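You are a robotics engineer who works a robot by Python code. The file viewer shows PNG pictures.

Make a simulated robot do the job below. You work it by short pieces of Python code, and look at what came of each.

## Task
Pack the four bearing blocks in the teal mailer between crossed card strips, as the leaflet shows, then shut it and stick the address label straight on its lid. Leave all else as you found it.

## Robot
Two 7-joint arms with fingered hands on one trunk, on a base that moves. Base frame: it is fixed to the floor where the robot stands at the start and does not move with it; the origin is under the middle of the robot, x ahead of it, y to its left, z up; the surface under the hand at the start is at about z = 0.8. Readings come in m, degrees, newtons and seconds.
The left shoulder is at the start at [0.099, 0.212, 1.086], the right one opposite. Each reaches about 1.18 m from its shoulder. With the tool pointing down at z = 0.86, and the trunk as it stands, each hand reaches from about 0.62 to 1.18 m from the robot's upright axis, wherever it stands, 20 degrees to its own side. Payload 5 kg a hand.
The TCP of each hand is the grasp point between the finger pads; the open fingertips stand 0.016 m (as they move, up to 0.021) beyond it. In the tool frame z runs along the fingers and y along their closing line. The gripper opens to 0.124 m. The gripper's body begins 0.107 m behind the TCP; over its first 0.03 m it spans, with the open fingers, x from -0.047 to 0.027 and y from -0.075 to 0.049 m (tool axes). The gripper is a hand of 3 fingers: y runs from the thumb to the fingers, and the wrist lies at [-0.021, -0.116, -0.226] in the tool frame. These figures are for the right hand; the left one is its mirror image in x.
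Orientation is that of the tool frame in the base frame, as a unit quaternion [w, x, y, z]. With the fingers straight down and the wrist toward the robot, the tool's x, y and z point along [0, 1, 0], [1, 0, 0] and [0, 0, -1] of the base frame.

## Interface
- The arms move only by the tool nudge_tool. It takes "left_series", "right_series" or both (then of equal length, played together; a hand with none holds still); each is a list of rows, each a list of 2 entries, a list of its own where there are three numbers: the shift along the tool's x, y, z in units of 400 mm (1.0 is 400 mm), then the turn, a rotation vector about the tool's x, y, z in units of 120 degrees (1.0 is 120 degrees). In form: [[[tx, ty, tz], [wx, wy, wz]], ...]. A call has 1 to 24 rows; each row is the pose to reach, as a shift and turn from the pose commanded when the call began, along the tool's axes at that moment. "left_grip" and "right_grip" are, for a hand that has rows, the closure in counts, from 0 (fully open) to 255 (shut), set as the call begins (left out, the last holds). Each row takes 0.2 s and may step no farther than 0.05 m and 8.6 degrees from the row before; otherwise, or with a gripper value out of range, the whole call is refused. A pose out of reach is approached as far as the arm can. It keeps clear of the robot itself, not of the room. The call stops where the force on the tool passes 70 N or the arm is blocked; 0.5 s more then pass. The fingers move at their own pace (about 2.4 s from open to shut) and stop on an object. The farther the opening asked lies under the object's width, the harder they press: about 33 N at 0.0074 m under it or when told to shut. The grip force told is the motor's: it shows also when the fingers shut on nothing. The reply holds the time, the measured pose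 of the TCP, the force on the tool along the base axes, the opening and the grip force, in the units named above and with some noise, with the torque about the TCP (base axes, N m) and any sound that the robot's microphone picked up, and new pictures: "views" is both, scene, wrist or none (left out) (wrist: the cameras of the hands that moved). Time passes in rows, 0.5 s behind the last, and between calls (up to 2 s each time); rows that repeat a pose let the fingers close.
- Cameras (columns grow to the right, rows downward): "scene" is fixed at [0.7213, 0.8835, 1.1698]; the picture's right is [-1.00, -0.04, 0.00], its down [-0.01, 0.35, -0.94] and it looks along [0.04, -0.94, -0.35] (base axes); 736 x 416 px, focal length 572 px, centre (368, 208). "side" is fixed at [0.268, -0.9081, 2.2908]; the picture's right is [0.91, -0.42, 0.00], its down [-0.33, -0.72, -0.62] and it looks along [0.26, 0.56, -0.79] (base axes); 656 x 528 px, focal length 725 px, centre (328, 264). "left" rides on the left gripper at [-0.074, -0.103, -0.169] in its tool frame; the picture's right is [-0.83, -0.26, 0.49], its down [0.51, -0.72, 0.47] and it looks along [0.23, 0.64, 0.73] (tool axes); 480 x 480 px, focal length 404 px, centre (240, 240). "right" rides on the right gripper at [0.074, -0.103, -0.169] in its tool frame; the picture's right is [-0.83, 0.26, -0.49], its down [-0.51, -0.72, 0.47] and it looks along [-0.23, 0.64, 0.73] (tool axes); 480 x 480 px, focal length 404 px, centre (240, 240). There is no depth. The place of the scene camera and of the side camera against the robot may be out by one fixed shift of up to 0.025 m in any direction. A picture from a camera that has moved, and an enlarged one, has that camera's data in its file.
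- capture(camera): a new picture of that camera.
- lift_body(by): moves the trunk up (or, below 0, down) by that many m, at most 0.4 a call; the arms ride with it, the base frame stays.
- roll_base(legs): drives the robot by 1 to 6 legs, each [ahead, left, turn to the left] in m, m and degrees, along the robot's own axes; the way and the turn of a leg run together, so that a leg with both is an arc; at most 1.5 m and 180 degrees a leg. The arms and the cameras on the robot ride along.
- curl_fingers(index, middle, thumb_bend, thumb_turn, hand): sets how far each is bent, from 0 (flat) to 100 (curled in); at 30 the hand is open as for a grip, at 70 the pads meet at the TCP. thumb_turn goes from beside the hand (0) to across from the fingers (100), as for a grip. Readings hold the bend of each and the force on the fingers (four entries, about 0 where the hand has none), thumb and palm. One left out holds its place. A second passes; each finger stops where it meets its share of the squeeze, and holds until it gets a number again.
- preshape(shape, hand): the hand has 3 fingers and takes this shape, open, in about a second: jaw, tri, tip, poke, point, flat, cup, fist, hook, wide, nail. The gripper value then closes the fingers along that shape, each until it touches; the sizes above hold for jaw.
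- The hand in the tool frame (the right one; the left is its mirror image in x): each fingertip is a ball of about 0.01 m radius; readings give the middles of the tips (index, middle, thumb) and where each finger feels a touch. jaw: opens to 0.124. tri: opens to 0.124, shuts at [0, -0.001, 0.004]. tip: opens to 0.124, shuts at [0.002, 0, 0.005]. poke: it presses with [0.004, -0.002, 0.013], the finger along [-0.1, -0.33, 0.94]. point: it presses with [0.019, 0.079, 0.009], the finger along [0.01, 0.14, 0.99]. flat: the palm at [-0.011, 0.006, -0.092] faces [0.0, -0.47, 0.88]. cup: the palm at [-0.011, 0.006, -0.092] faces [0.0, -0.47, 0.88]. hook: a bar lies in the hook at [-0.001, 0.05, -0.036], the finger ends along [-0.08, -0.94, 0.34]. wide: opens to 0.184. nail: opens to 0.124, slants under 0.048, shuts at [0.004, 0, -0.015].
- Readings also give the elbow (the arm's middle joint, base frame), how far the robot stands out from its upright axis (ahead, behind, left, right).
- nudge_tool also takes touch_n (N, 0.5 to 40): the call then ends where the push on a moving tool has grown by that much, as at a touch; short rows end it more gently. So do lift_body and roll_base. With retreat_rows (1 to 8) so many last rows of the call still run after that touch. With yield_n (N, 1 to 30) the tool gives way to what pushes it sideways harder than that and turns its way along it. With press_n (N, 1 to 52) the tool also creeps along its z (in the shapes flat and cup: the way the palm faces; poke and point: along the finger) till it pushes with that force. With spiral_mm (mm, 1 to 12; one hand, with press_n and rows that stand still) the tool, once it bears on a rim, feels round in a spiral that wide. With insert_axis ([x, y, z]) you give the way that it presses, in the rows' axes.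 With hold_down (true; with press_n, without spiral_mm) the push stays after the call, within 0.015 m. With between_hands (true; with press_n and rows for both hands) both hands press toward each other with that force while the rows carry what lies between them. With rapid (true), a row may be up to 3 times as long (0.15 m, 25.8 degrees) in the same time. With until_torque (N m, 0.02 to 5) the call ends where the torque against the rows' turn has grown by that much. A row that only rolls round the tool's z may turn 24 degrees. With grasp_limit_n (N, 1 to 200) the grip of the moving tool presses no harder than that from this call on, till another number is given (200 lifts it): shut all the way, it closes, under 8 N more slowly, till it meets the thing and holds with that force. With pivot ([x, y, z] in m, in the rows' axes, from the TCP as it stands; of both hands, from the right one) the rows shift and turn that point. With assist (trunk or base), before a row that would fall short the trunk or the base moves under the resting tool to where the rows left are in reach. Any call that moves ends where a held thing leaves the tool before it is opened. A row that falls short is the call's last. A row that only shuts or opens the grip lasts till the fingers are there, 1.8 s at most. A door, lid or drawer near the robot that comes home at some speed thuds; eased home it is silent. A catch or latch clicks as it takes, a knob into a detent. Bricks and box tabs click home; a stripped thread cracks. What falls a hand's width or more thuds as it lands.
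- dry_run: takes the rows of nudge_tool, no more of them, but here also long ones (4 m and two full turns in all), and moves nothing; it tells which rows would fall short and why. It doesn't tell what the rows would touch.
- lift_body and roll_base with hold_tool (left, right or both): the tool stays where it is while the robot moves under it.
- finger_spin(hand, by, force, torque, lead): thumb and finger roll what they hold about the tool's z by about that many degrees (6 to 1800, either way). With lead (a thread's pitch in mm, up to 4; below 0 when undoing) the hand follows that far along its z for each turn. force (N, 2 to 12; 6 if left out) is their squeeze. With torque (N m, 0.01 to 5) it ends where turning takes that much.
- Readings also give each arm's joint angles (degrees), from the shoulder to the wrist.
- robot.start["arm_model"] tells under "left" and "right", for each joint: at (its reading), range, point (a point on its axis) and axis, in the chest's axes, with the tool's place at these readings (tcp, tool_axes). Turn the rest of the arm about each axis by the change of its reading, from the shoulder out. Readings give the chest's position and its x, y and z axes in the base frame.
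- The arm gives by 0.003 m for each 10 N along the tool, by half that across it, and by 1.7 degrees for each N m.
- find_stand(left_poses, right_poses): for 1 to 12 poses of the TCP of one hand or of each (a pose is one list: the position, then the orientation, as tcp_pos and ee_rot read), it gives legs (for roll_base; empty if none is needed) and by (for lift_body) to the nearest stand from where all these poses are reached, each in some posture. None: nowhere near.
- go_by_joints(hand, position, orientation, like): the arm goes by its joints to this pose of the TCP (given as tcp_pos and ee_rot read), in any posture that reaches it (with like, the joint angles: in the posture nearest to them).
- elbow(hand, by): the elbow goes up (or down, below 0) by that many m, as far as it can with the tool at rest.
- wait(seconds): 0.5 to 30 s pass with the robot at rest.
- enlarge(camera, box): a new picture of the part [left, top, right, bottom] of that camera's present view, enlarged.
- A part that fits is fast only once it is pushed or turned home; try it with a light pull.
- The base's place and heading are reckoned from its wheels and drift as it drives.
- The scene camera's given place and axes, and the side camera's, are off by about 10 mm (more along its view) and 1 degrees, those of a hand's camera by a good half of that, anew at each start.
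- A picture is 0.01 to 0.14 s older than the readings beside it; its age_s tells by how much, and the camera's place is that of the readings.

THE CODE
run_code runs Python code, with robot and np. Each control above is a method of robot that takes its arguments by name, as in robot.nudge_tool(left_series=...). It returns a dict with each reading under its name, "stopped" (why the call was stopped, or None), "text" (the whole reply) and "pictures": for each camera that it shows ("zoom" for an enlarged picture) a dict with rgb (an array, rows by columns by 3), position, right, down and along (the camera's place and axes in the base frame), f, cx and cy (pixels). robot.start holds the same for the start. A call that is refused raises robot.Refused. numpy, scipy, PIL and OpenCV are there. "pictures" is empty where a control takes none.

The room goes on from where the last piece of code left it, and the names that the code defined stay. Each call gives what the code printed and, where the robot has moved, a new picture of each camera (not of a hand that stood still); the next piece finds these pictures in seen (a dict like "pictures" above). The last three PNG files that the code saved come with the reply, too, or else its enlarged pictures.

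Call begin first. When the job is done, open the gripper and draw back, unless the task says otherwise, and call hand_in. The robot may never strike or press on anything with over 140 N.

Request:
begin()

```text
The code runs in /workdir/runs/start0.
clock: 0.0
left_tcp_pos: [0.8229, 0.215, 1.0057]
left_ee_rot: [0.0, 0.707, 0.707, -0.001]
left_force: [0.2, -0.4, 0.1]
left_wrist_torque: [-0.02, 0.02, 0.01]
left_grip_width: 0.1237
left_grasp_force: 0.1
left_shape: jaw
left_bend: [30.0, 30.0, 30.0, 97.0]
left_finger forces: [0.0, 0.1, 0.0, 0.0, 0.0, 0.0]
left_fingertips: [[-0.0091, 0.0708, 0.004], [0.0155, 0.0708, 0.0052], [-0.0001, -0.0722, 0.0021]]
left_joint angles: [93.5, 23.2, -18.2, 103.7, 30.3, -114.4, 24.1]
left_elbow: [0.4913, 0.3886, 0.8745]
right_tcp_pos: [0.6279, -0.4281, 1.0923]
right_ee_rot: [-0.001, 0.707, 0.707, 0.0]
right_force: [-0.6, -0.1, 0.9]
right_wrist_torque: [0.0, 0.01, 0.0]
right_grip_width: 0.1236
right_grasp_force: 0.1
right_shape: jaw
right_bend: [30.0, 30.0, 30.0, 97.0]
right_finger forces: [0.0, 0.0, 0.1, 0.0, 0.1, 0.0]
right_fingertips: [[0.0085, 0.0705, 0.0042], [-0.0161, 0.0721, 0.0052], [0.0001, -0.072, 0.0017]]
right_joint angles: [38.1, 109.4, 16.8, 118.9, 95.0, -65.3, 36.5]
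right_elbow: [0.1313, -0.6589, 1.2564]
trunk travel left (down, up): [-0.275, 0.288]
robot x, y, heading: [0.0049, -0.0016, -0.2]
stands out: [0.919, 0.297, 0.477, 0.752]
chest position: [0.0818, -0.001, 1.097]
chest axes: [[0.8074, 0.0, -0.59], [0.0, 1.0, 0.0], [0.59, 0.0, 0.8074]]
at 0 s; pictures: scene, right, left, side
```

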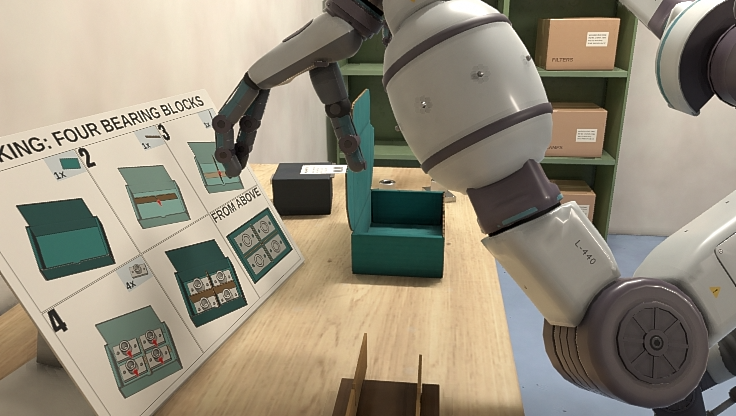

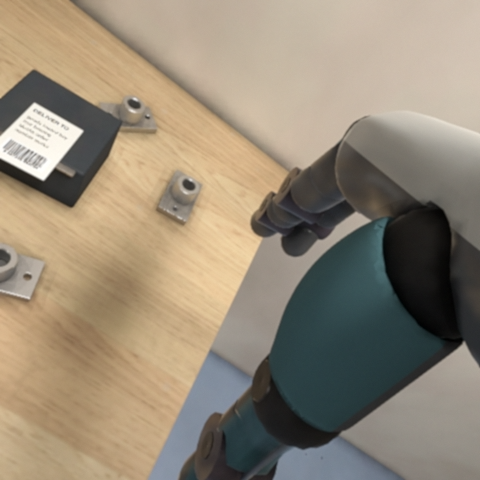

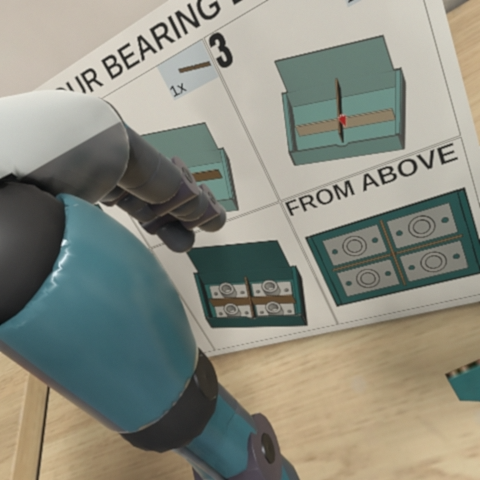

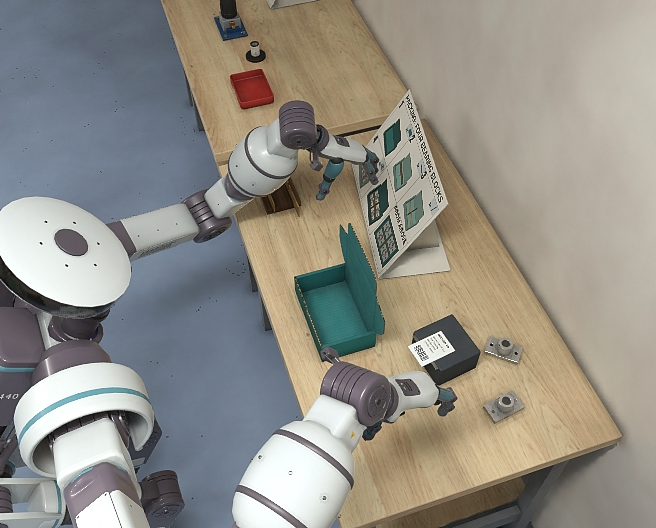

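```python
from PIL import Image
import json
print(robot.start.keys())
print(robot.start['arm_model'])
for k,v in robot.start['pictures'].items(): print(k,{a:b for a,b in v.items() if a!='rgb'})
def save(p,name): Image.fromarray(np.asarray(p['rgb'] if isinstance(p,dict) else p).astype(np.uint8)).save(name)
r=robot.enlarge(camera='scene',box=[0,80,320,416]); save(r['pictures']['zoom'],'a.png'); print(r['text'])
r=robot.enlarge(camera='side',box=[270,200,550,440]); save(r['pictures']['zoom'],'b.png')
r=robot.enlarge(camera='left',box=[130,0,480,350]); save(r['pictures']['zoom'],'c.png')
```

```text
dict_keys(['stopped', 'text', 'clock', 'left_tcp_pos', 'left_ee_rot', 'left_force', 'left_wrist_torque', 'left_grip_width', 'left_grasp_force', 'left_shape', 'left_bend', 'left_finger forces', 'left_fingertips', 'left_joint angles', 'left_elbow', 'right_tcp_pos', 'right_ee_rot', 'right_force', 'right_wrist_torque', 'right_grip_width', 'right_grasp_force', 'right_shape', 'right_bend', 'right_finger forces', 'right_fingertips', 'right_joint angles', 'right_elbow', 'trunk travel left (down, up)', 'robot x, y, heading', 'stands out', 'chest position', 'chest axes', 'pictures', 'arm_model'])
{'left': {'at': [93.53, 23.23, -18.17, 103.67, 30.33, -114.37, 24.09], 'range': [[-66.0, 170.0], [-23.0, 147.0], [-147.0, 147.0], [2.0, 144.0], [-164.0, 164.0], [-115.0, 115.0], [-172.0, 172.0]], 'point': [[0.02, 0.1279, 0.0], [0.02, 0.2117, 0.0], [0.1516, 0.2683, 0.0081], [0.4611, 0.3902, 0.0614], [0.4718, 0.349, 0.2008], [0.4254, 0.2374, 0.4757], [0.4781, 0.2374, 0.4598]], 'axis': [[0.0, -1.0, 0.0], [-0.0616, 0.0, 0.9981], [-0.9172, -0.3945, -0.0566], [0.3933, -0.8731, -0.2881], [0.1544, 0.3716, -0.9155], [-0.1182, -0.913, -0.3906], [-0.9572, 0.0001, 0.2895]], 'slides': [False, False, False, False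, False, False, False], 'tcp': [0.652, 0.216, 0.3621], 'tool_axes': [[0.0001, 1.0, -0.0002], [0.8072, 0.0, 0.5903], [0.5903, -0.0002, -0.8072]]}, 'right': {'at': [38.05, 109.41, 16.81, 118.95, 95.01, -65.28, 36.53], 'range': [[-66.0, 170.0], [-23.0, 147.0], [-147.0, 147.0], [2.0, 144.0], [-164.0, 164.0], [-115.0, 115.0], [-172.0, 172.0]], 'point': [[0.02, -0.128, 0.0], [0.02, -0.2117, 0.0], [-0.0094, -0.3471, 0.0375], [-0.057, -0.6595, 0.1541], [0.0332, -0.6111, 0.2579], [0.2169, -0.4487, 0.4313], [0.2695, -0.4487, 0.4154]], 'axis': [[0.0, -1.0, 0.0], [-0.7874, 0.0, -0.6164], [-0.2048, -0.9432, 0.2616], [-0.7842, 0.3181, 0.5327], [0.6117, 0.5406, 0.5776], [0.1723, -0.8036, 0.5696], [0.9571, -0.0001, -0.2896]], 'slides': [False, False, False, False, False, False, False], 'tcp': [0.4434, -0.4274, 0.3176], 'tool_axes': [[0.0001, 1.0, 0.0], [0.8073, -0.0001, 0.5901], [0.5901, 0.0, -0.8073]]}}
scene {'position': array([0.7213, 0.8835, 1.1698]), 'right': array([-0.9992, -0.0394,  0.    ]), 'down': array([-0.0137,  0.3468, -0.9378]), 'along': array([ 0.0369, -0.9371, -0.3471]), 'f': 571.5, 'cx': 368.0, 'cy': 208.0, 'age_s': 0.091}
right {'position': array([ 0.5243, -0.3531,  1.263 ]), 'right': array([ 0.2613, -0.8306,  0.4917]), 'down': array([-0.7216, -0.5064, -0.472 ]), 'along': array([ 0.6411, -0.2315, -0.7317]), 'f': 404.1, 'cx': 240.0, 'cy': 240.0, 'age_s': 0.082}
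left {'position': array([0.7194, 0.1413, 1.1744]), 'right': array([-0.2608, -0.8297, -0.4936]), 'down': array([-0.7216,  0.5072, -0.4713]), 'along': array([ 0.6413,  0.2332, -0.731 ]), 'f': 404.1, 'cx': 240.0, 'cy': 240.0, 'age_s': 0.109}
side {'position': array([ 0.268 , -0.9081,  2.2908]), 'right': array([ 0.9082, -0.4186,  0.    ]), 'down': array([-0.3299, -0.7159, -0.6154]), 'along': array([ 0.2576,  0.5589, -0.7882]), 'f': 725.3, 'cx': 328.0, 'cy': 264.0, 'age_s': 0.107}
1.24 times; it has an f, cx and cy of its own
at 0 s; pictures: a.png, b.png, c.png
```

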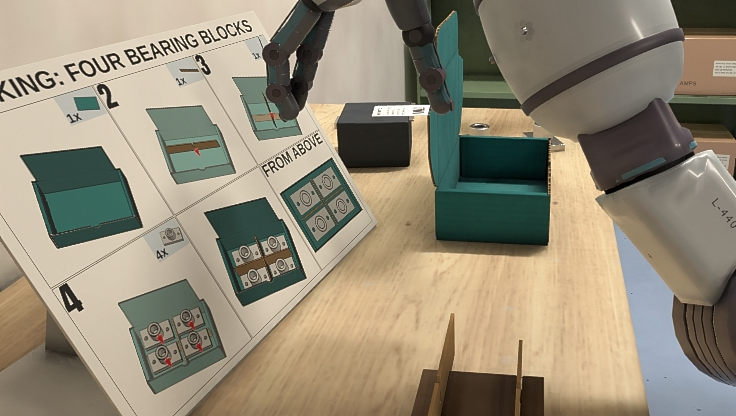

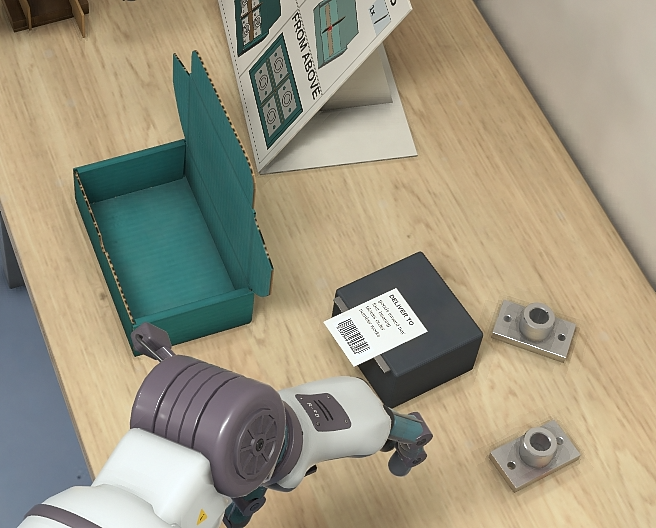

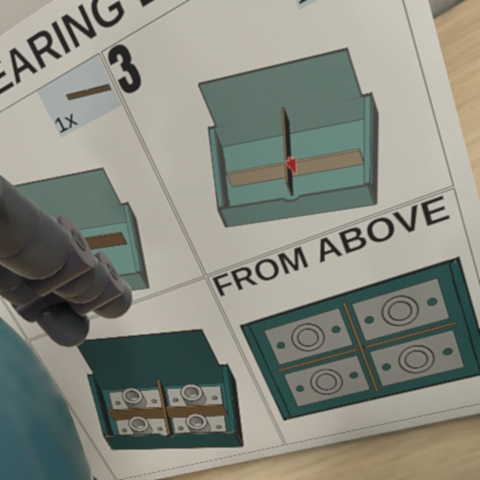

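```python
r=robot.enlarge(camera='scene',box=[300,310,480,416]); save(r['pictures']['zoom'],'a.png')
r=robot.enlarge(camera='side',box=[240,160,340,240]); save(r['pictures']['zoom'],'b.png')
r=robot.enlarge(camera='scene',box=[260,80,480,290]); save(r['pictures']['zoom'],'c.png')
```

```text
at 0 s; pictures: a.png, b.png, c.png
```

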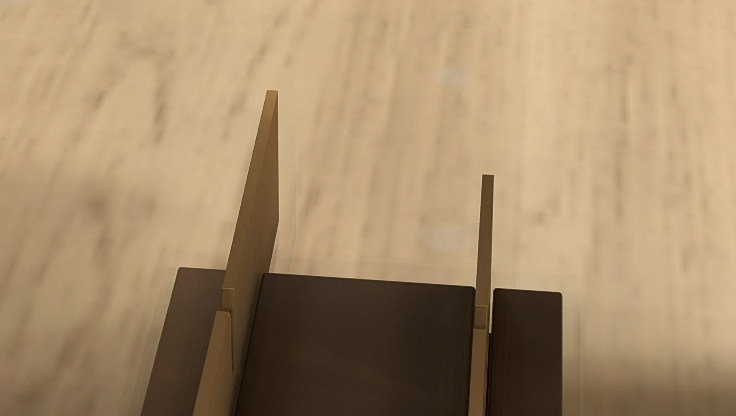

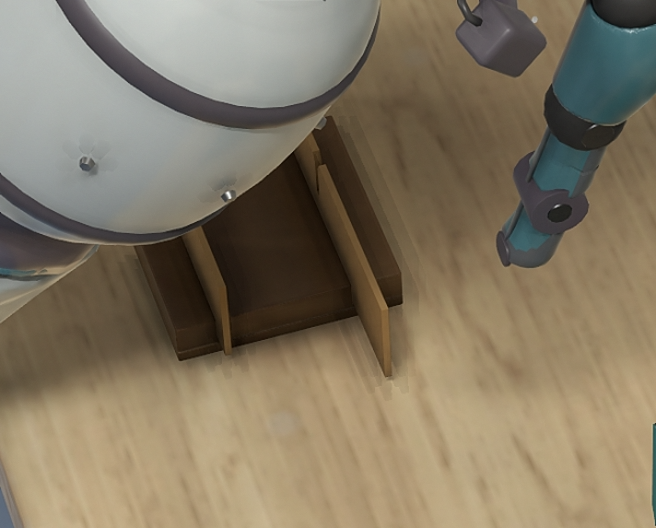

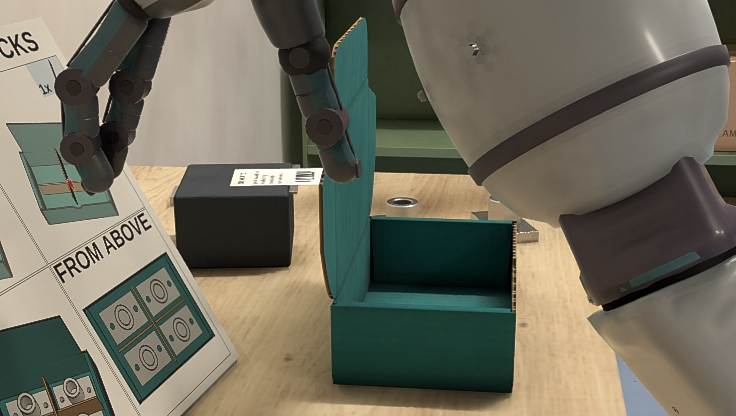

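```python
r=robot.enlarge(camera='scene',box=[80,110,260,240]); save(r['pictures']['zoom'],'a.png')
r=robot.enlarge(camera='scene',box=[40,240,260,400]); save(r['pictures']['zoom'],'b.png')
r=robot.enlarge(camera='side',box=[340,80,460,280]); save(r['pictures']['zoom'],'c.png')
```

```text
at 0 s; pictures: a.png, b.png, c.png
```

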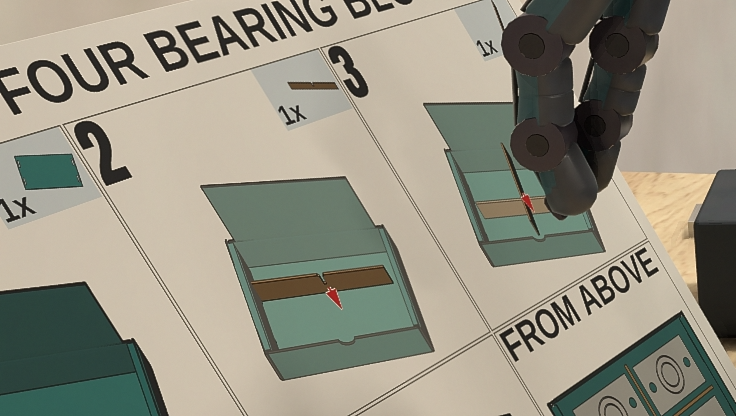

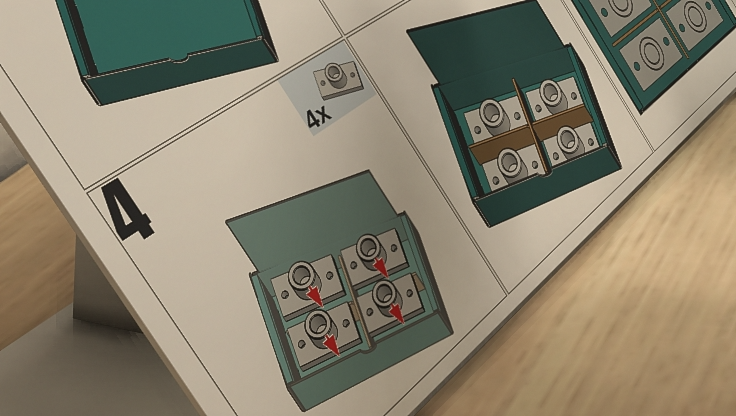

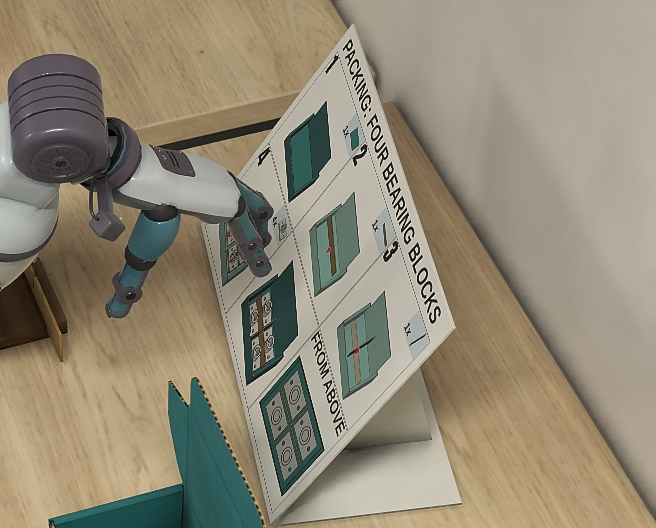

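```python
from scipy.spatial.transform import Rotation as Rot, Slerp
import cv2
np.set_printoptions(precision=4,suppress=True,linewidth=150)
S=dict(robot.start)
def upd(r):
    for k,v in r.items():
        if k not in('pictures',): S[k]=v
    return r
def q2R(q): return Rot.from_quat([q[1],q[2],q[3],q[0]]).as_matrix()
def R2q(R):
    q=Rot.from_matrix(R).as_quat(); return [float(q[3]),float(q[0]),float(q[1]),float(q[2])]
def pose(h): return np.array(S[h+'_tcp_pos'],float), q2R(S[h+'_ee_rot'])
def ray(p,u,v):
    d=np.array(p['along'])+np.array(p['right'])*(u-p['cx'])/p['f']+np.array(p['down'])*(v-p['cy'])/p['f']
    return np.array(p['position']),d/np.linalg.norm(d)
def onz(p,u,v,z):
    o,d=ray(p,u,v); return o+d*(z-o[2])/d[2]
def onplane(p,u,v,p0,n):
    o,d=ray(p,u,v); return o+d*np.dot(np.array(p0)-o,n)/np.dot(d,n)
def proj(p,X):
    d=np.array(X)-np.array(p['position']); z=d@np.array(p['along'])
    return np.array([p['cx']+p['f']*(d@np.array(p['right']))/z,p['cy']+p['f']*(d@np.array(p['down']))/z]).T
def tri(*obs):
    A=np.zeros((3,3));b=np.zeros(3);rs=[]
    for p,u,v in obs:
        o,d=ray(p,u,v);M=np.eye(3)-np.outer(d,d);A+=M;b+=M@o;rs.append((o,M))
    X=np.linalg.solve(A,b); return X,[round(float(np.linalg.norm(M@(X-o))),4) for o,M in rs]
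P0=robot.start['pictures']
sc,sd=P0['scene'],P0['side']
print('box front-left bottom',tri((sc,443,278),(sd,305,300))[0])
print('box left-front top',tri((sc,443,238),(sd,295,277)))
print('box left-back top',tri((sc,352,236),(sd,346,264)))
print('box right-back top',tri((sc,372,190),(sd,376,331)))
for n,(u,v) in dict(b1=(505,350),b2=(504,406),boxRB=(376,346),boxRF=(325,361),disp1=(478,369),disp2=(441,384),tablec=(620,438),rack=(276,213),rack2=(302,206)).items(): print(n,onz(sd,u,v,0.8))
for n,(u,v) in dict(b1=(130,118),b2=(180,200),b3=(10,272)).items(): print(n,onz(P0['right'],u,v,0.81))
for n,(u,v) in dict(fl=(443,278),bl=(353,275)).items(): print(n,onz(sc,u,v,0.8))
print(help(robot.nudge_tool))
```

```text
box front-left bottom [0.6501 0.0921 0.7665]
box left-front top (array([0.6459, 0.1167, 0.8417]), [0.0034, 0.0034])
box left-back top (array([0.78  , 0.1028, 0.8373]), [0.0044, 0.0044])
box right-back top (array([ 0.7571, -0.1093,  0.8386]), [0.0042, 0.0042])
b1 [ 1.0299 -0.2644  0.8   ]
b2 [ 0.9462 -0.3878  0.8   ]
boxRB [ 0.7553 -0.1256  0.8   ]
boxRF [ 0.6272 -0.1119  0.8   ]
disp1 [ 0.9438 -0.2816  0.8   ]
disp2 [ 0.8451 -0.2796  0.8   ]
tablec [ 1.1347 -0.5598  0.8   ]
rack [0.6996 0.3712 0.8   ]
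rack2 [0.7752 0.3652 0.8   ]
b1 [ 1.0179 -0.2607  0.81  ]
b2 [ 0.9269 -0.3878  0.81  ]
b3 [ 0.7123 -0.2662  0.81  ]
fl [0.6445 0.1632 0.8   ]
bl [0.7711 0.159  0.8   ]
Help on function call in module __main__:

call(**given)

None
at 0 s; pictures: none, as the robot has not moved
```

```python
def brief(r,hs=('left','right')):
    out=[f"t={r.get('clock')} stopped={r.get('stopped')}"]
    for h in hs:
        if h+'_tcp_pos' in r:
            out.append(f"{h}: p={np.array(r[h+'_tcp_pos'])} q={np.array(r[h+'_ee_rot'])} F={r.get(h+'_force')} w={r.get(h+'_grip_width')} gf={r.get(h+'_grasp_force')} J={r.get(h+'_joint angles')} elb={r.get(h+'_elbow')}")
    for l in r['text'].split('\n'):
        if 'sound' in l.lower() or 'heard' in l.lower() or 'short' in l.lower(): out.append(l)
    print('\n'.join(out))
r=upd(robot.lift_body(by=0.2)); print(r['text'])
```

```text
clock: 3.1
left_tcp_pos: [0.824, 0.2152, 1.2051]
left_ee_rot: [-0.001, 0.707, 0.707, -0.001]
left_force: [0.4, -0.2, -0.4]
left_wrist_torque: [-0.02, 0.02, -0.04]
left_grip_width: 0.1237
left_grasp_force: 0.0
left_shape: jaw
left_bend: [30.0, 30.0, 30.0, 97.0]
left_finger forces: [0.0, 0.1, 0.0, 0.0, 0.0, 0.1]
left_fingertips: [[-0.0091, 0.0708, 0.004], [0.0155, 0.0708, 0.0052], [-0.0001, -0.0722, 0.0021]]
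left_joint angles: [82.7, 20.5, -17.7, 96.9, 27.3, -111.8, 20.5]
left_elbow: [0.4675, 0.3706, 1.0839]
right_tcp_pos: [0.6294, -0.4268, 1.2923]
right_ee_rot: [-0.001, 0.707, 0.707, -0.001]
right_force: [-1.0, 0.0, 0.0]
right_wrist_torque: [0.01, 0.03, -0.02]
right_grip_width: 0.1238
right_grasp_force: 0.1
right_shape: jaw
right_bend: [30.0, 30.0, 30.0, 97.0]
right_finger forces: [0.0, 0.0, 0.1, 0.1, 0.0, 0.1]
right_fingertips: [[0.0085, 0.0705, 0.0042], [-0.0161, 0.0721, 0.0052], [0.0001, -0.072, 0.0017]]
right_joint angles: [18.2, 115.5, 18.7, 114.0, 98.3, -59.3, 34.9]
right_elbow: [0.1141, -0.6395, 1.4935]
trunk travel left (down, up): [-0.475, 0.088]
robot x, y, heading: [0.005, -0.0016, -0.2]
stands out: [0.92, 0.26, 0.454, 0.733]
chest position: [0.0432, 0.0002, 1.2892]
chest axes: [[0.9186, 0.0001, -0.3951], [-0.0001, 1.0, 0.0002], [0.3951, -0.0001, 0.9186]]
at 3 s; pictures: scene, right, left, side
```

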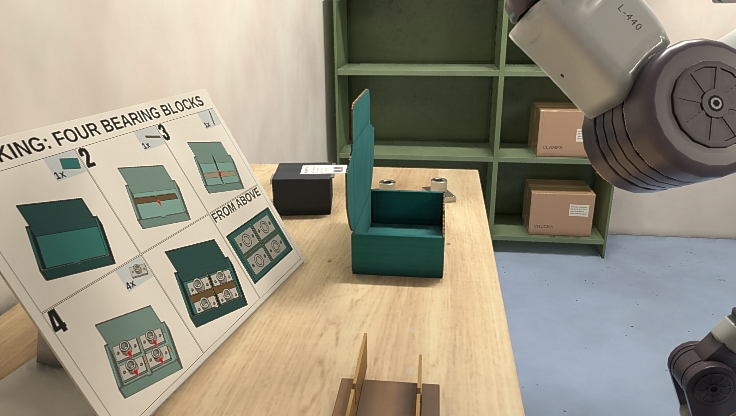

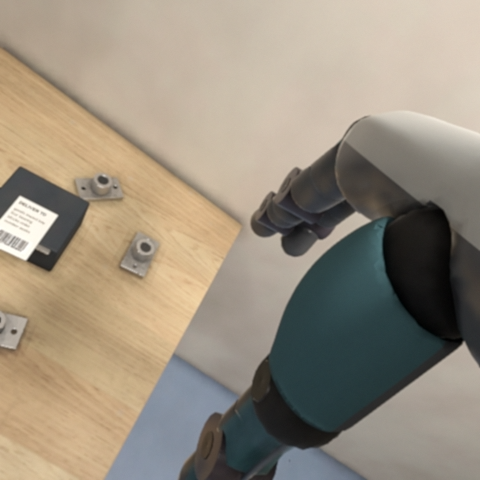

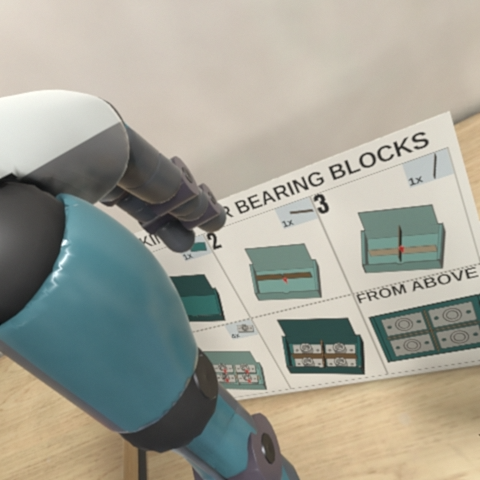

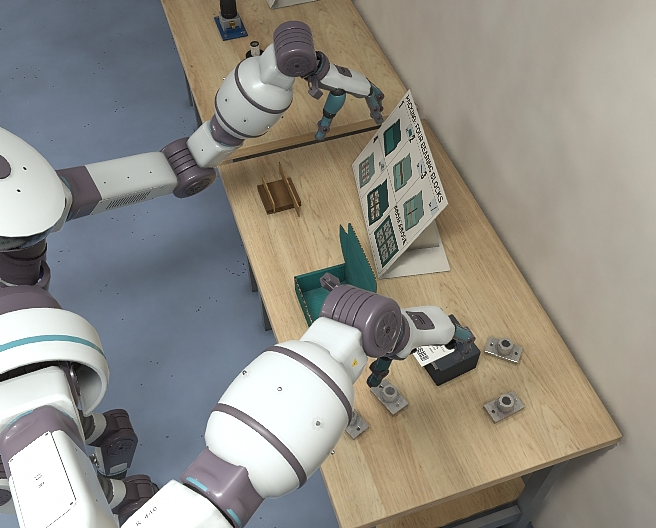

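```python
P1=dict(seen)
r=robot.enlarge(camera='side',box=[240,155,320,225]); save(r['pictures']['zoom'],'a.png'); Zs_rack=r['pictures']['zoom']
r=robot.enlarge(camera='scene',box=[280,80,480,290]); save(r['pictures']['zoom'],'b.png'); Zc_box=r['pictures']['zoom']
r=robot.enlarge(camera='side',box=[285,215,395,310]); save(r['pictures']['zoom'],'c.png'); Zs_box=r['pictures']['zoom']
AM=robot.start['arm_model']
def chestT():
    return np.array(S['chest position']), np.array(S['chest axes']).T
def fk(h,J,ch=None,allpts=False):
    m=AM[h]; R=np.eye(3); t=np.zeros(3); pts=[]
    for i in range(7):
        a=np.array(m['axis'][i]); a/=np.linalg.norm(a); p=np.array(m['point'][i])
        pts.append(R@p+t)
        Ri=Rot.from_rotvec(a*np.radians(J[i]-m['at'][i])).as_matrix()
        t=t+R@(p-Ri@p); R=R@Ri
    tcp=R@np.array(m['tcp'])+t; Rt=R@np.array(m['tool_axes']).T
    c,C=ch if ch is not None else chestT()
    if allpts: return c+C@tcp, C@Rt, [c+C@p for p in pts]
    return c+C@tcp, C@Rt
for h in('left','right'):
    p,R,pts=fk(h,S[h+'_joint angles'],allpts=True); print(p,S[h+'_tcp_pos']); print(R); print(np.array(pts))
```

```text
[0.8237 0.2156 1.2024] [0.824, 0.2152, 1.2051]
[[ 0.0002  1.     -0.0051]
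 [ 1.     -0.0003 -0.0005]
 [-0.0005 -0.0051 -1.    ]]
[[0.0616 0.1281 1.2813]
 [0.0616 0.2119 1.2813]
 [0.1772 0.2622 1.213 ]
 [0.468  0.3694 1.081 ]
 [0.5664 0.3347 1.1828]
 [0.709  0.2371 1.4284]
 [0.7419 0.2371 1.3843]]
[ 0.6288 -0.4268  1.2902] [0.6294, -0.4268, 1.2923]
[[-0.0015  0.9999 -0.0045]
 [ 1.      0.0014 -0.0007]
 [-0.0007 -0.0045 -0.9999]]
[[ 0.0616 -0.1278  1.2813]
 [ 0.0616 -0.2115  1.2813]
 [ 0.067  -0.3411  1.3427]
 [ 0.1146 -0.6384  1.4937]
 [ 0.2529 -0.5963  1.5125]
 [ 0.5141 -0.4482  1.5162]
 [ 0.547  -0.4481  1.4722]]
at 3 s; pictures: a.png, b.png, c.png
```

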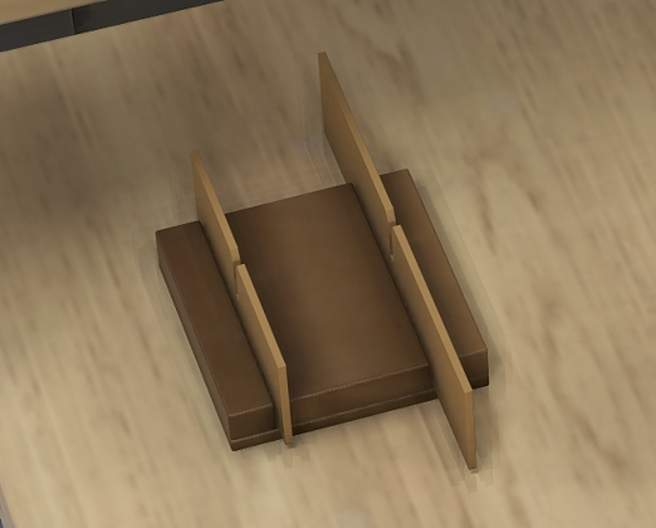

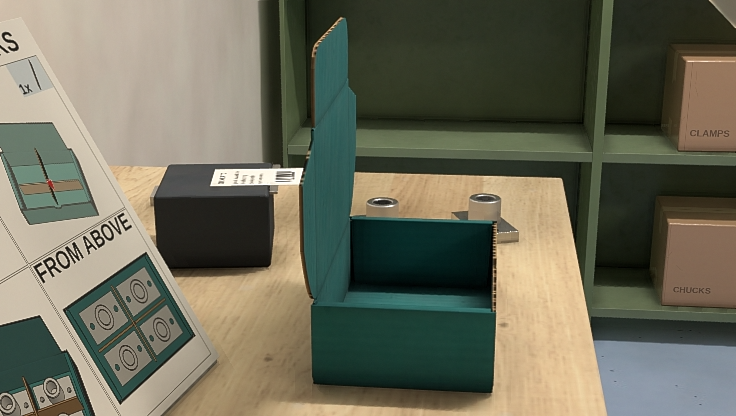

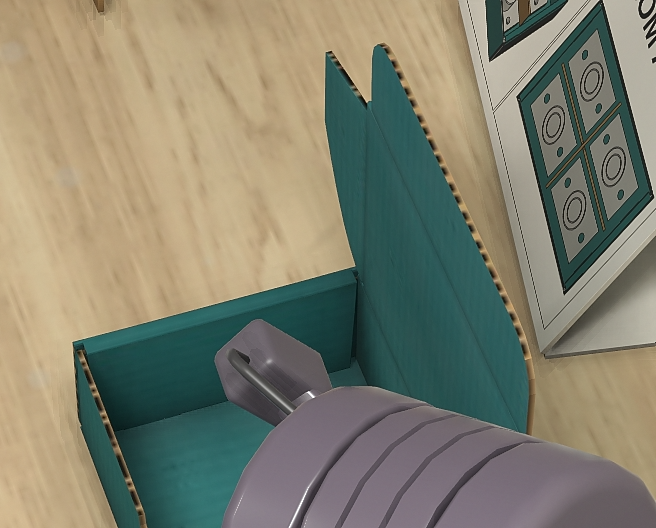

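```python
from scipy.optimize import least_squares
RD=np.array([[0,1,0],[1,0,0],[0,0,-1.]])  # columns: tool axes
def Rz(a): return Rot.from_euler('z',a,degrees=True).as_matrix()
def Ry(a): return Rot.from_euler('y',a,degrees=True).as_matrix()
def Rx(a): return Rot.from_euler('x',a,degrees=True).as_matrix()
RNG=np.array(AM['left']['range'])
def ik(h,p,R,J0,ch=None,w=1e-4):
    J0=np.clip(np.array(J0,float),RNG[:,0]+2.1,RNG[:,1]-2.1)
    def f(J):
        q,Q=fk(h,J,ch); return np.r_[(q-p),0.2*Rot.from_matrix(Q@R.T).as_rotvec(),w*np.radians(J-J0)*10]
    s=least_squares(f,J0,bounds=(RNG[:,0]+2,RNG[:,1]-2),max_nfev=60)
    return s.x,float(np.linalg.norm(s.fun[:6]))
def rows_for(h,wps,step=0.035,astep=7.0,start=None):
    p0,R0=start if start is not None else pose(h)
    out=[];pc,Rc=p0,R0
    for w in wps:
        p,R=np.array(w[0],float),w[1]
        if R is None: R=Rc
        rv=Rot.from_matrix(Rc.T@R).as_rotvec()
        n=max(1,int(np.ceil(max(np.linalg.norm(p-pc)/step,np.degrees(np.linalg.norm(rv))/astep))))
        for i in range(1,n+1):
            out.append((pc+(p-pc)*i/n,Rc@Rot.from_rotvec(rv*i/n).as_matrix()))
        pc,Rc=p,R
    return out
def enc(start,poses):
    p0,R0=start
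    return [[(R0.T@(p-p0)/0.4).tolist(),(np.degrees(Rot.from_matrix(R0.T@R).as_rotvec())/120).tolist()] for p,R in poses]
CMD={}
def cmdpose(h):
    p,R=pose(h)
    if h in CMD and CMD[h] is not None:
        pc,Rc=CMD[h]
        if np.linalg.norm(pc-p)<0.0025 and np.degrees(np.linalg.norm(Rot.from_matrix(Rc.T@R).as_rotvec()))<1.0: return pc,Rc
    return p,R
def path(h,wps,step=0.035,astep=7.0,grip=None,hold=0,quiet=False,**kw):
    st=cmdpose(h); ps=rows_for(h,wps,step,astep,st); ps+= [ps[-1]]*hold
    r=None
    while ps:
        ch,ps=ps[:24],ps[24:]
        a={h+'_series':enc(st,ch)}
        if grip is not None: a[h+'_grip']=int(grip)
        r=upd(robot.nudge_tool(**a,**kw))
        CMD[h]=ch[-1] if not r['stopped'] and 'press_n' not in kw and 'yield_n' not in kw else None
        if r['stopped']: break
        st=cmdpose(h)
    if not quiet or r['stopped']: brief(r,(h,))
    return r
def move(h,p,R=None,**kw): return path(h,[(p,R)],**kw)
def dry(h,wps):
    st=cmdpose(h); ps=rows_for(h,wps,0.1,20,st)
    print(robot.dry_run(**{h+'_series':enc(st,ps[:24])})['text'])
Jup=[18,100,18,100,98,-59,35]
for h,p,R in [('left',[0.76,0.45,0.82],RD),('left',[0.70,0.45,0.82],RD),('left',[0.705,0.05,0.82],RD),('left',[0.705,0.05,1.1],RD),('right',[0.705,0,0.82],Rz(90)@RD),('right',[0.68,-0.05,0.81],Rz(90)@RD),('right',[1.02,-0.26,0.81],RD),('right',[0.62,-0.3,0.81],RD)]:
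    for J0 in (Jup,S['left_joint angles']):
        J,e=ik(h,np.array(p),R,J0); print(h,p,J.round(0),round(e,4),fk(h,J,allpts=True)[2][3])
```

```text
left [0.76, 0.45, 0.82] [ 47.  52. -24.  94.  44. -61.  21.] 0.0 [0.2158 0.5806 1.0159]
left [0.76, 0.45, 0.82] [ 42.  32.   0.  94.  32. -75.   2.] 0.0 [0.2229 0.467  0.9084]
left [0.7, 0.45, 0.82] [ 38.  57. -20. 103.  44. -60.  25.] 0.0 [0.1631 0.6082 1.0307]
left [0.7, 0.45, 0.82] [ 33.  43.  -4. 103.  38. -71.  12.] 0.0 [0.1585 0.5357 0.9409]
left [0.705, 0.05, 0.82] [-64. 145.  57. 111.  36. -55. 102.] 0.0203 [0.4711 0.4618 1.2812]
left [0.705, 0.05, 0.82] [ 48.  17. -34. 109.   7. -88.  37.] 0.0 [0.2786 0.3352 0.8716]
left [0.705, 0.05, 1.1] [-38. 145.  61. 116.  67. -64.  88.] 0.0 [0.4289 0.4605 1.4641]
left [0.705, 0.05, 1.1] [  77.   22.  -38.  116.   30. -113.   48.] 0.0 [0.4408 0.3698 1.0335]
right [0.705, 0, 0.82] [ 80.  32. -70.  88.  88. -62. -45.] 0.0002 [ 0.4229 -0.4383  1.0616]
right [0.705, 0, 0.82] [ 57.  12. -27.  88.  58. -93. -55.] 0.0 [ 0.3476 -0.2987  0.9061]
right [0.68, -0.05, 0.81] [ 63.  30. -46.  93.  76. -77. -50.] 0.0 [ 0.353  -0.4316  0.9701]
right [0.68, -0.05, 0.81] [ 53.  17. -24.  93.  61. -94. -56.] 0.0 [ 0.317  -0.335   0.8943]
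right [1.02, -0.26, 0.81] [-64. 145.  52.  68.  60. -20.  68.] 0.0737 [ 0.4703 -0.4628  1.2785]
right [1.02, -0.26, 0.81] [ 78.  13. -23.  44.  22. -57.   6.] 0.0 [ 0.462  -0.3077  1.035 ]
right [0.62, -0.3, 0.81] [ 33.  51. -24. 121.  28. -71.  41.] 0.0 [ 0.1457 -0.5757  0.9804]
right [0.62, -0.3, 0.81] [ 27.  40. -12. 121.  25. -77.  29.] 0.0001 [ 0.1236 -0.5116  0.9121]
at 3 s; pictures: none, as the robot has not moved
```

```python
VIEWS=[]
def snap(h,name=None):
    r=robot.capture(camera=h); p=r['pictures'][h]; p=dict(p); p['cam']=h
    if h in('left','right'): p['tcp']=pose(h)
    VIEWS.append(p)
    if name: save(p,name)
    return p
def zoom(h,box,name=None):
    r=robot.enlarge(camera=h,box=[int(b) for b in box]); p=dict(r['pictures']['zoom']); p['cam']=h
    if h in('left','right'): p['tcp']=pose(h)
    if name: save(p,name)
    return p
r=upd(robot.elbow(hand='left',by=0.15)); brief(r,('left',))
move('left',[0.72,0.46,1.10],RD)
snap('left')
move('left',[0.70,0.47,0.96],RD)
snap('left')
print(robot.capture(camera='left')['text'])
```

```text
t=5.0 stopped=None
left: p=[0.8224 0.2148 1.2047] q=[0.    0.707 0.707 0.   ] F=[0.3, 0.0, -0.2] w=0.1237 gf=0.0 J=[102.5, 43.4, -56.7, 96.9, 57.4, -90.8, 43.4] elb=[0.4272, 0.5168, 1.2366]
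t=7.5 stopped=None
left: p=[0.7212 0.461  1.1019] q=[0.    0.707 0.707 0.   ] F=[0.8, -0.4, 0.4] w=0.1237 gf=0.0 J=[84.5, 73.7, -50.9, 106.2, 67.6, -70.9, 30.3] elb=[0.2109, 0.661, 1.2295]
t=9.0 stopped=None
left: p=[0.7018 0.4726 0.9612] q=[ 0.     0.707  0.707 -0.001] F=[-0.1, -0.1, -0.2] w=0.1236 gf=0.0 J=[73.6, 76.4, -56.7, 106.9, 60.4, -55.7, 34.6] elb=[0.1804, 0.6678, 1.2093]
taken
at 9 s; pictures: scene, left, side
```

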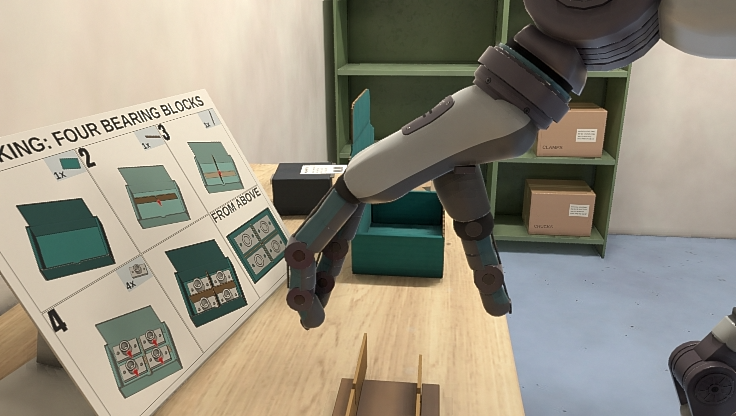

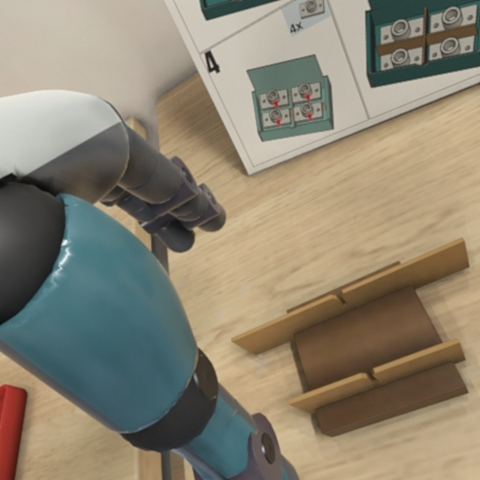

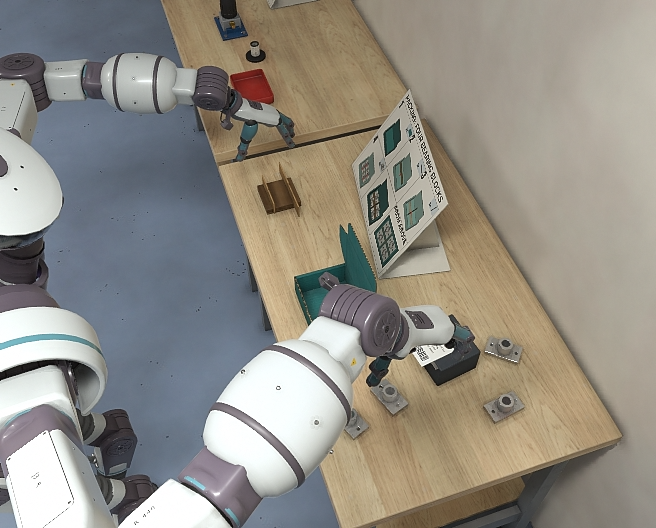

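```python
import time
SZ=dict(left=(480,480),right=(480,480),scene=(736,416),side=(656,528))
def hires(h,n=2,name=None,keep=True):
    W,H=SZ[h]; rows=[]; first=None
    for j in range(n):
        row=[]
        for i in range(n):
            p=zoom(h,[W*i//n,H*j//n,W*(i+1)//n,H*(j+1)//n]); row.append(np.asarray(p['rgb']))
            if first is None: first=p
        rows.append(np.hstack(row))
    p=dict(first); p['rgb']=np.vstack(rows).astype(np.uint8)
    if keep: VIEWS.append(p)
    if name: save(p,name)
    return p
VIEWS=[]
t=time.time()
robot.wait(seconds=0.5)
p=hires('left',2,'a.png'); print(time.time()-t,{k:v for k,v in p.items() if k!='rgb'})
move('left',[0.72,0.42,0.96],Rz(35)@RD,hold=2); hires('left',2,'b.png')
move('left',[0.72,0.52,0.96],Rz(-35)@RD,hold=2); hires('left',2,'c.png')
```

```text
3.331589460372925 {'position': array([0.6004, 0.3985, 1.13  ]), 'right': array([-0.2611, -0.8309, -0.4914]), 'down': array([-0.7223,  0.5058, -0.4715]), 'along': array([ 0.6404,  0.2319, -0.7323]), 'f': 808.3, 'cx': 480.0, 'cy': 480.0, 'age_s': 0.083, 'cam': 'left', 'tcp': (array([0.7018, 0.4726, 0.9612]), array([[-0.    ,  1.    , -0.0014],
       [ 1.    , -0.    , -0.0014],
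       [-0.0014, -0.0014, -1.    ]]))}
t=11.6 stopped=None
left: p=[0.7192 0.4192 0.9592] q=[-0.002  0.461  0.888  0.001] F=[0.8, 0.0, -0.8] w=0.1236 gf=0.0 J=[76.1, 64.8, -57.2, 110.6, 39.8, -85.1, 76.2] elb=[0.2546, 0.635, 1.1646]
t=14.3 stopped=None
left: p=[0.7189 0.5187 0.9595] q=[0.    0.887 0.461 0.   ] F=[0.3, -0.4, -0.2] w=0.1236 gf=0.0 J=[74.5, 74.1, -54.3, 89.7, 96.7, -54.6, -28.0] elb=[0.1964, 0.6612, 1.2038]
at 14 s; pictures: scene, left, side, a.png, b.png, c.png
```

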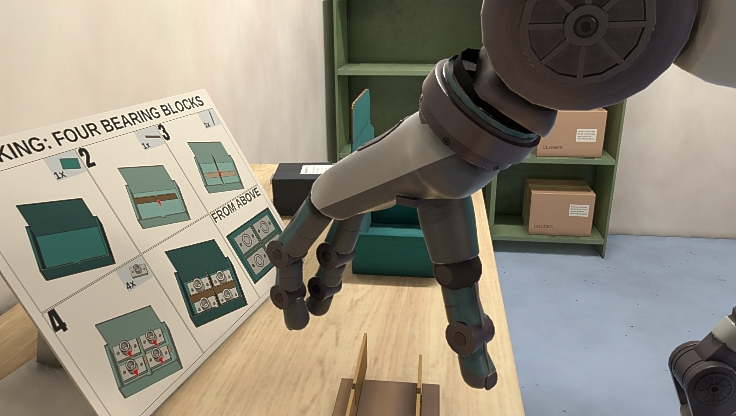

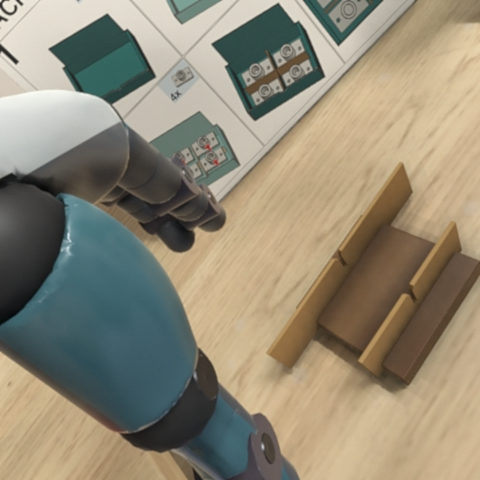

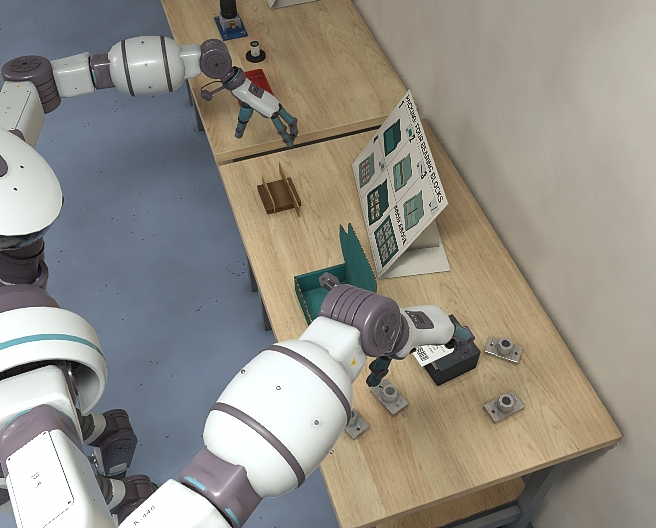

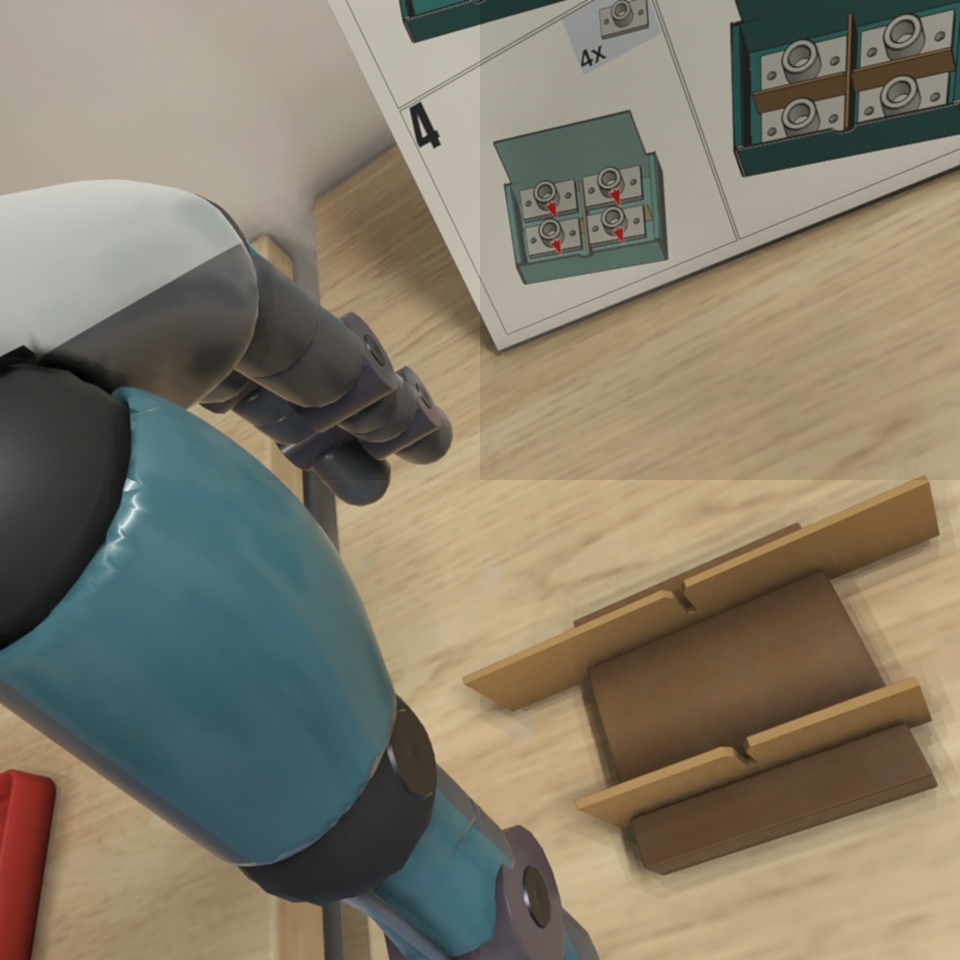

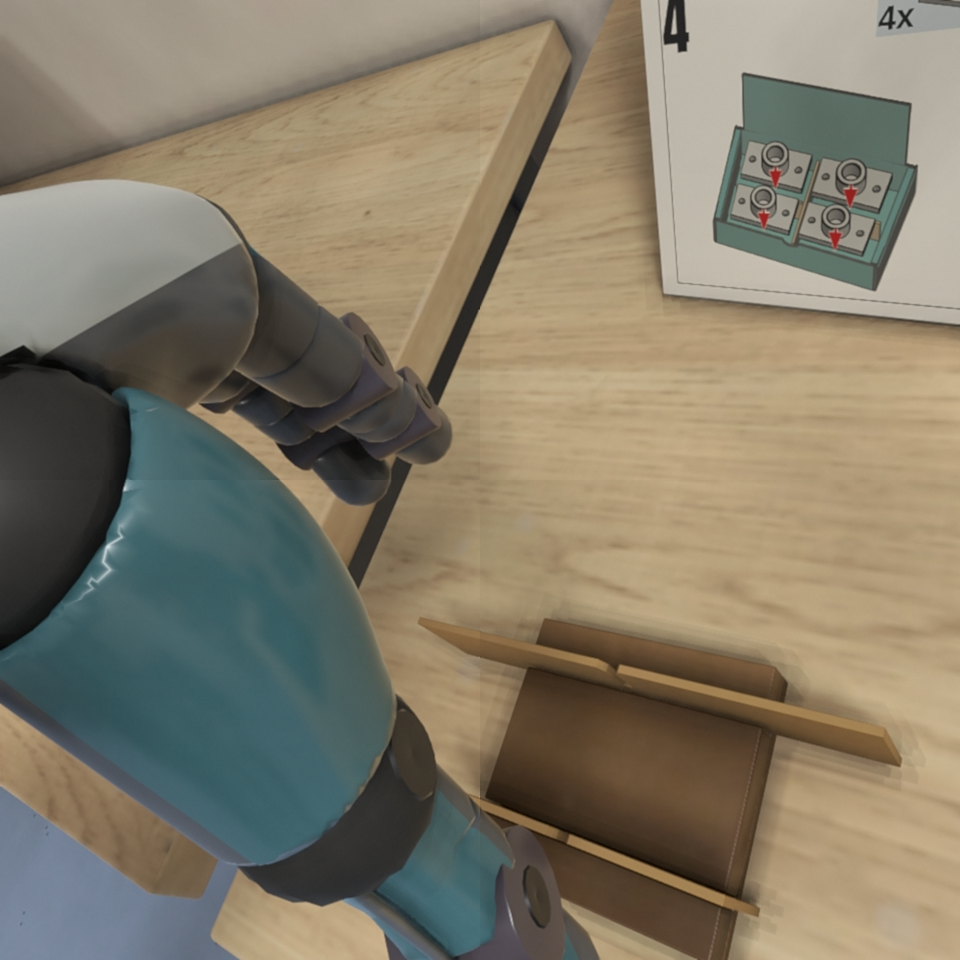

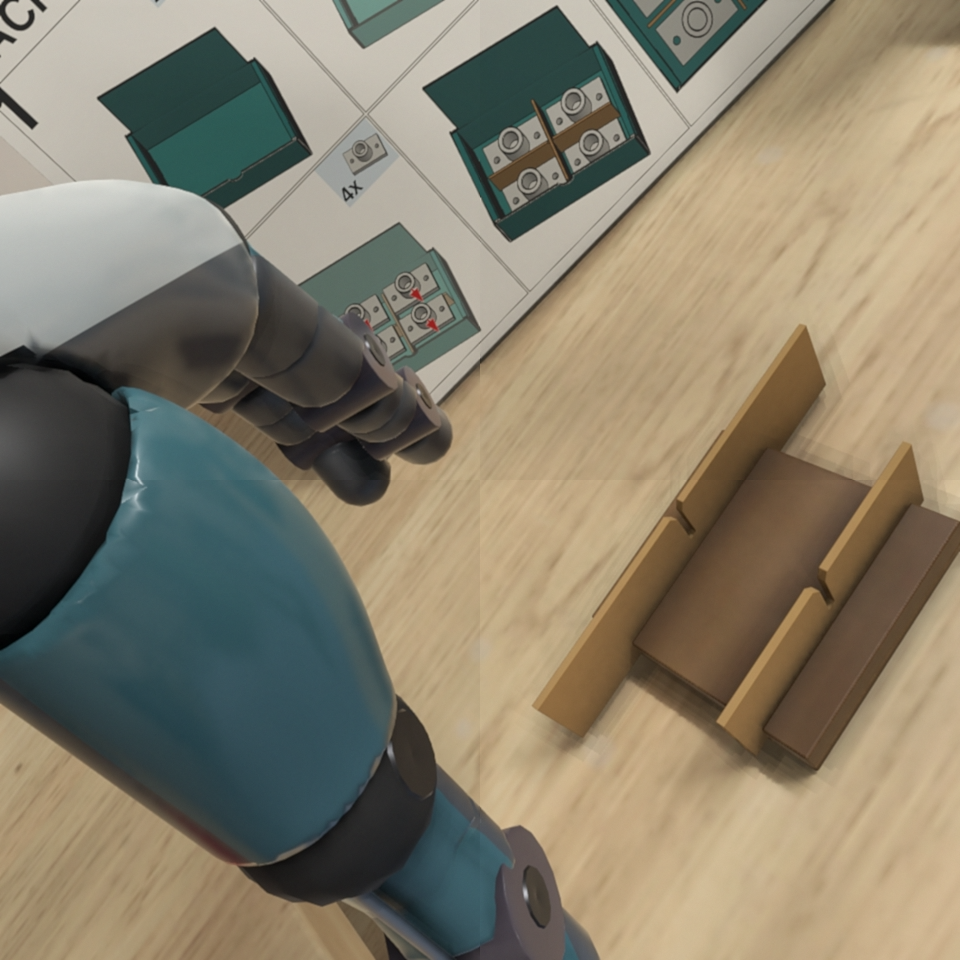

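```python
move('left',[0.70,0.40,1.05],Ry(20)@RD,hold=2); hires('left',2)
move('left',[0.70,0.30,1.08],Rx(-25)@Rz(-20)@RD,hold=2); hires('left',2,'a.png')
move('left',[0.66,0.12,1.10],Rz(-45)@RD,hold=2); hires('left',2,'b.png')
move('left',[0.62,0.06,1.09],Rz(-5)@RD,hold=2); hires('left',2,'c.png')
```

```text
t=16.4 stopped=None
left: p=[0.6973 0.3979 1.0479] q=[-0.121  0.697  0.696 -0.122] F=[0.5, 0.4, -0.7] w=0.1236 gf=0.1 J=[90.5, 64.2, -59.0, 101.0, 73.2, -87.6, 32.5] elb=[0.284, 0.6289, 1.2104]
t=18.1 stopped=None
left: p=[0.6992 0.3009 1.0816] q=[ 0.174  0.801  0.56  -0.123] F=[0.3, -0.4, -0.1] w=0.1236 gf=0.2 J=[76.8, 72.1, -50.1, 109.6, 91.4, -48.9, 18.2] elb=[0.2123, 0.6579, 1.2028]
t=20.1 stopped=None
left: p=[0.6608 0.1225 1.1023] q=[0.    0.923 0.385 0.001] F=[0.6, 0.3, -0.2] w=0.1236 gf=0.2 J=[92.5, 52.2, -59.0, 118.1, 74.8, -73.0, 16.9] elb=[0.3648, 0.5697, 1.1913]
t=21.9 stopped=None
left: p=[0.6213 0.059  1.0891] q=[-0.003  0.737  0.676 -0.001] F=[0.4, 0.2, 0.7] w=0.1236 gf=0.1 J=[94.5, 41.2, -64.7, 128.5, 50.4, -98.4, 69.8] elb=[0.4252, 0.5046, 1.1761]
at 22 s; pictures: scene, left, side, a.png, b.png, c.png
```

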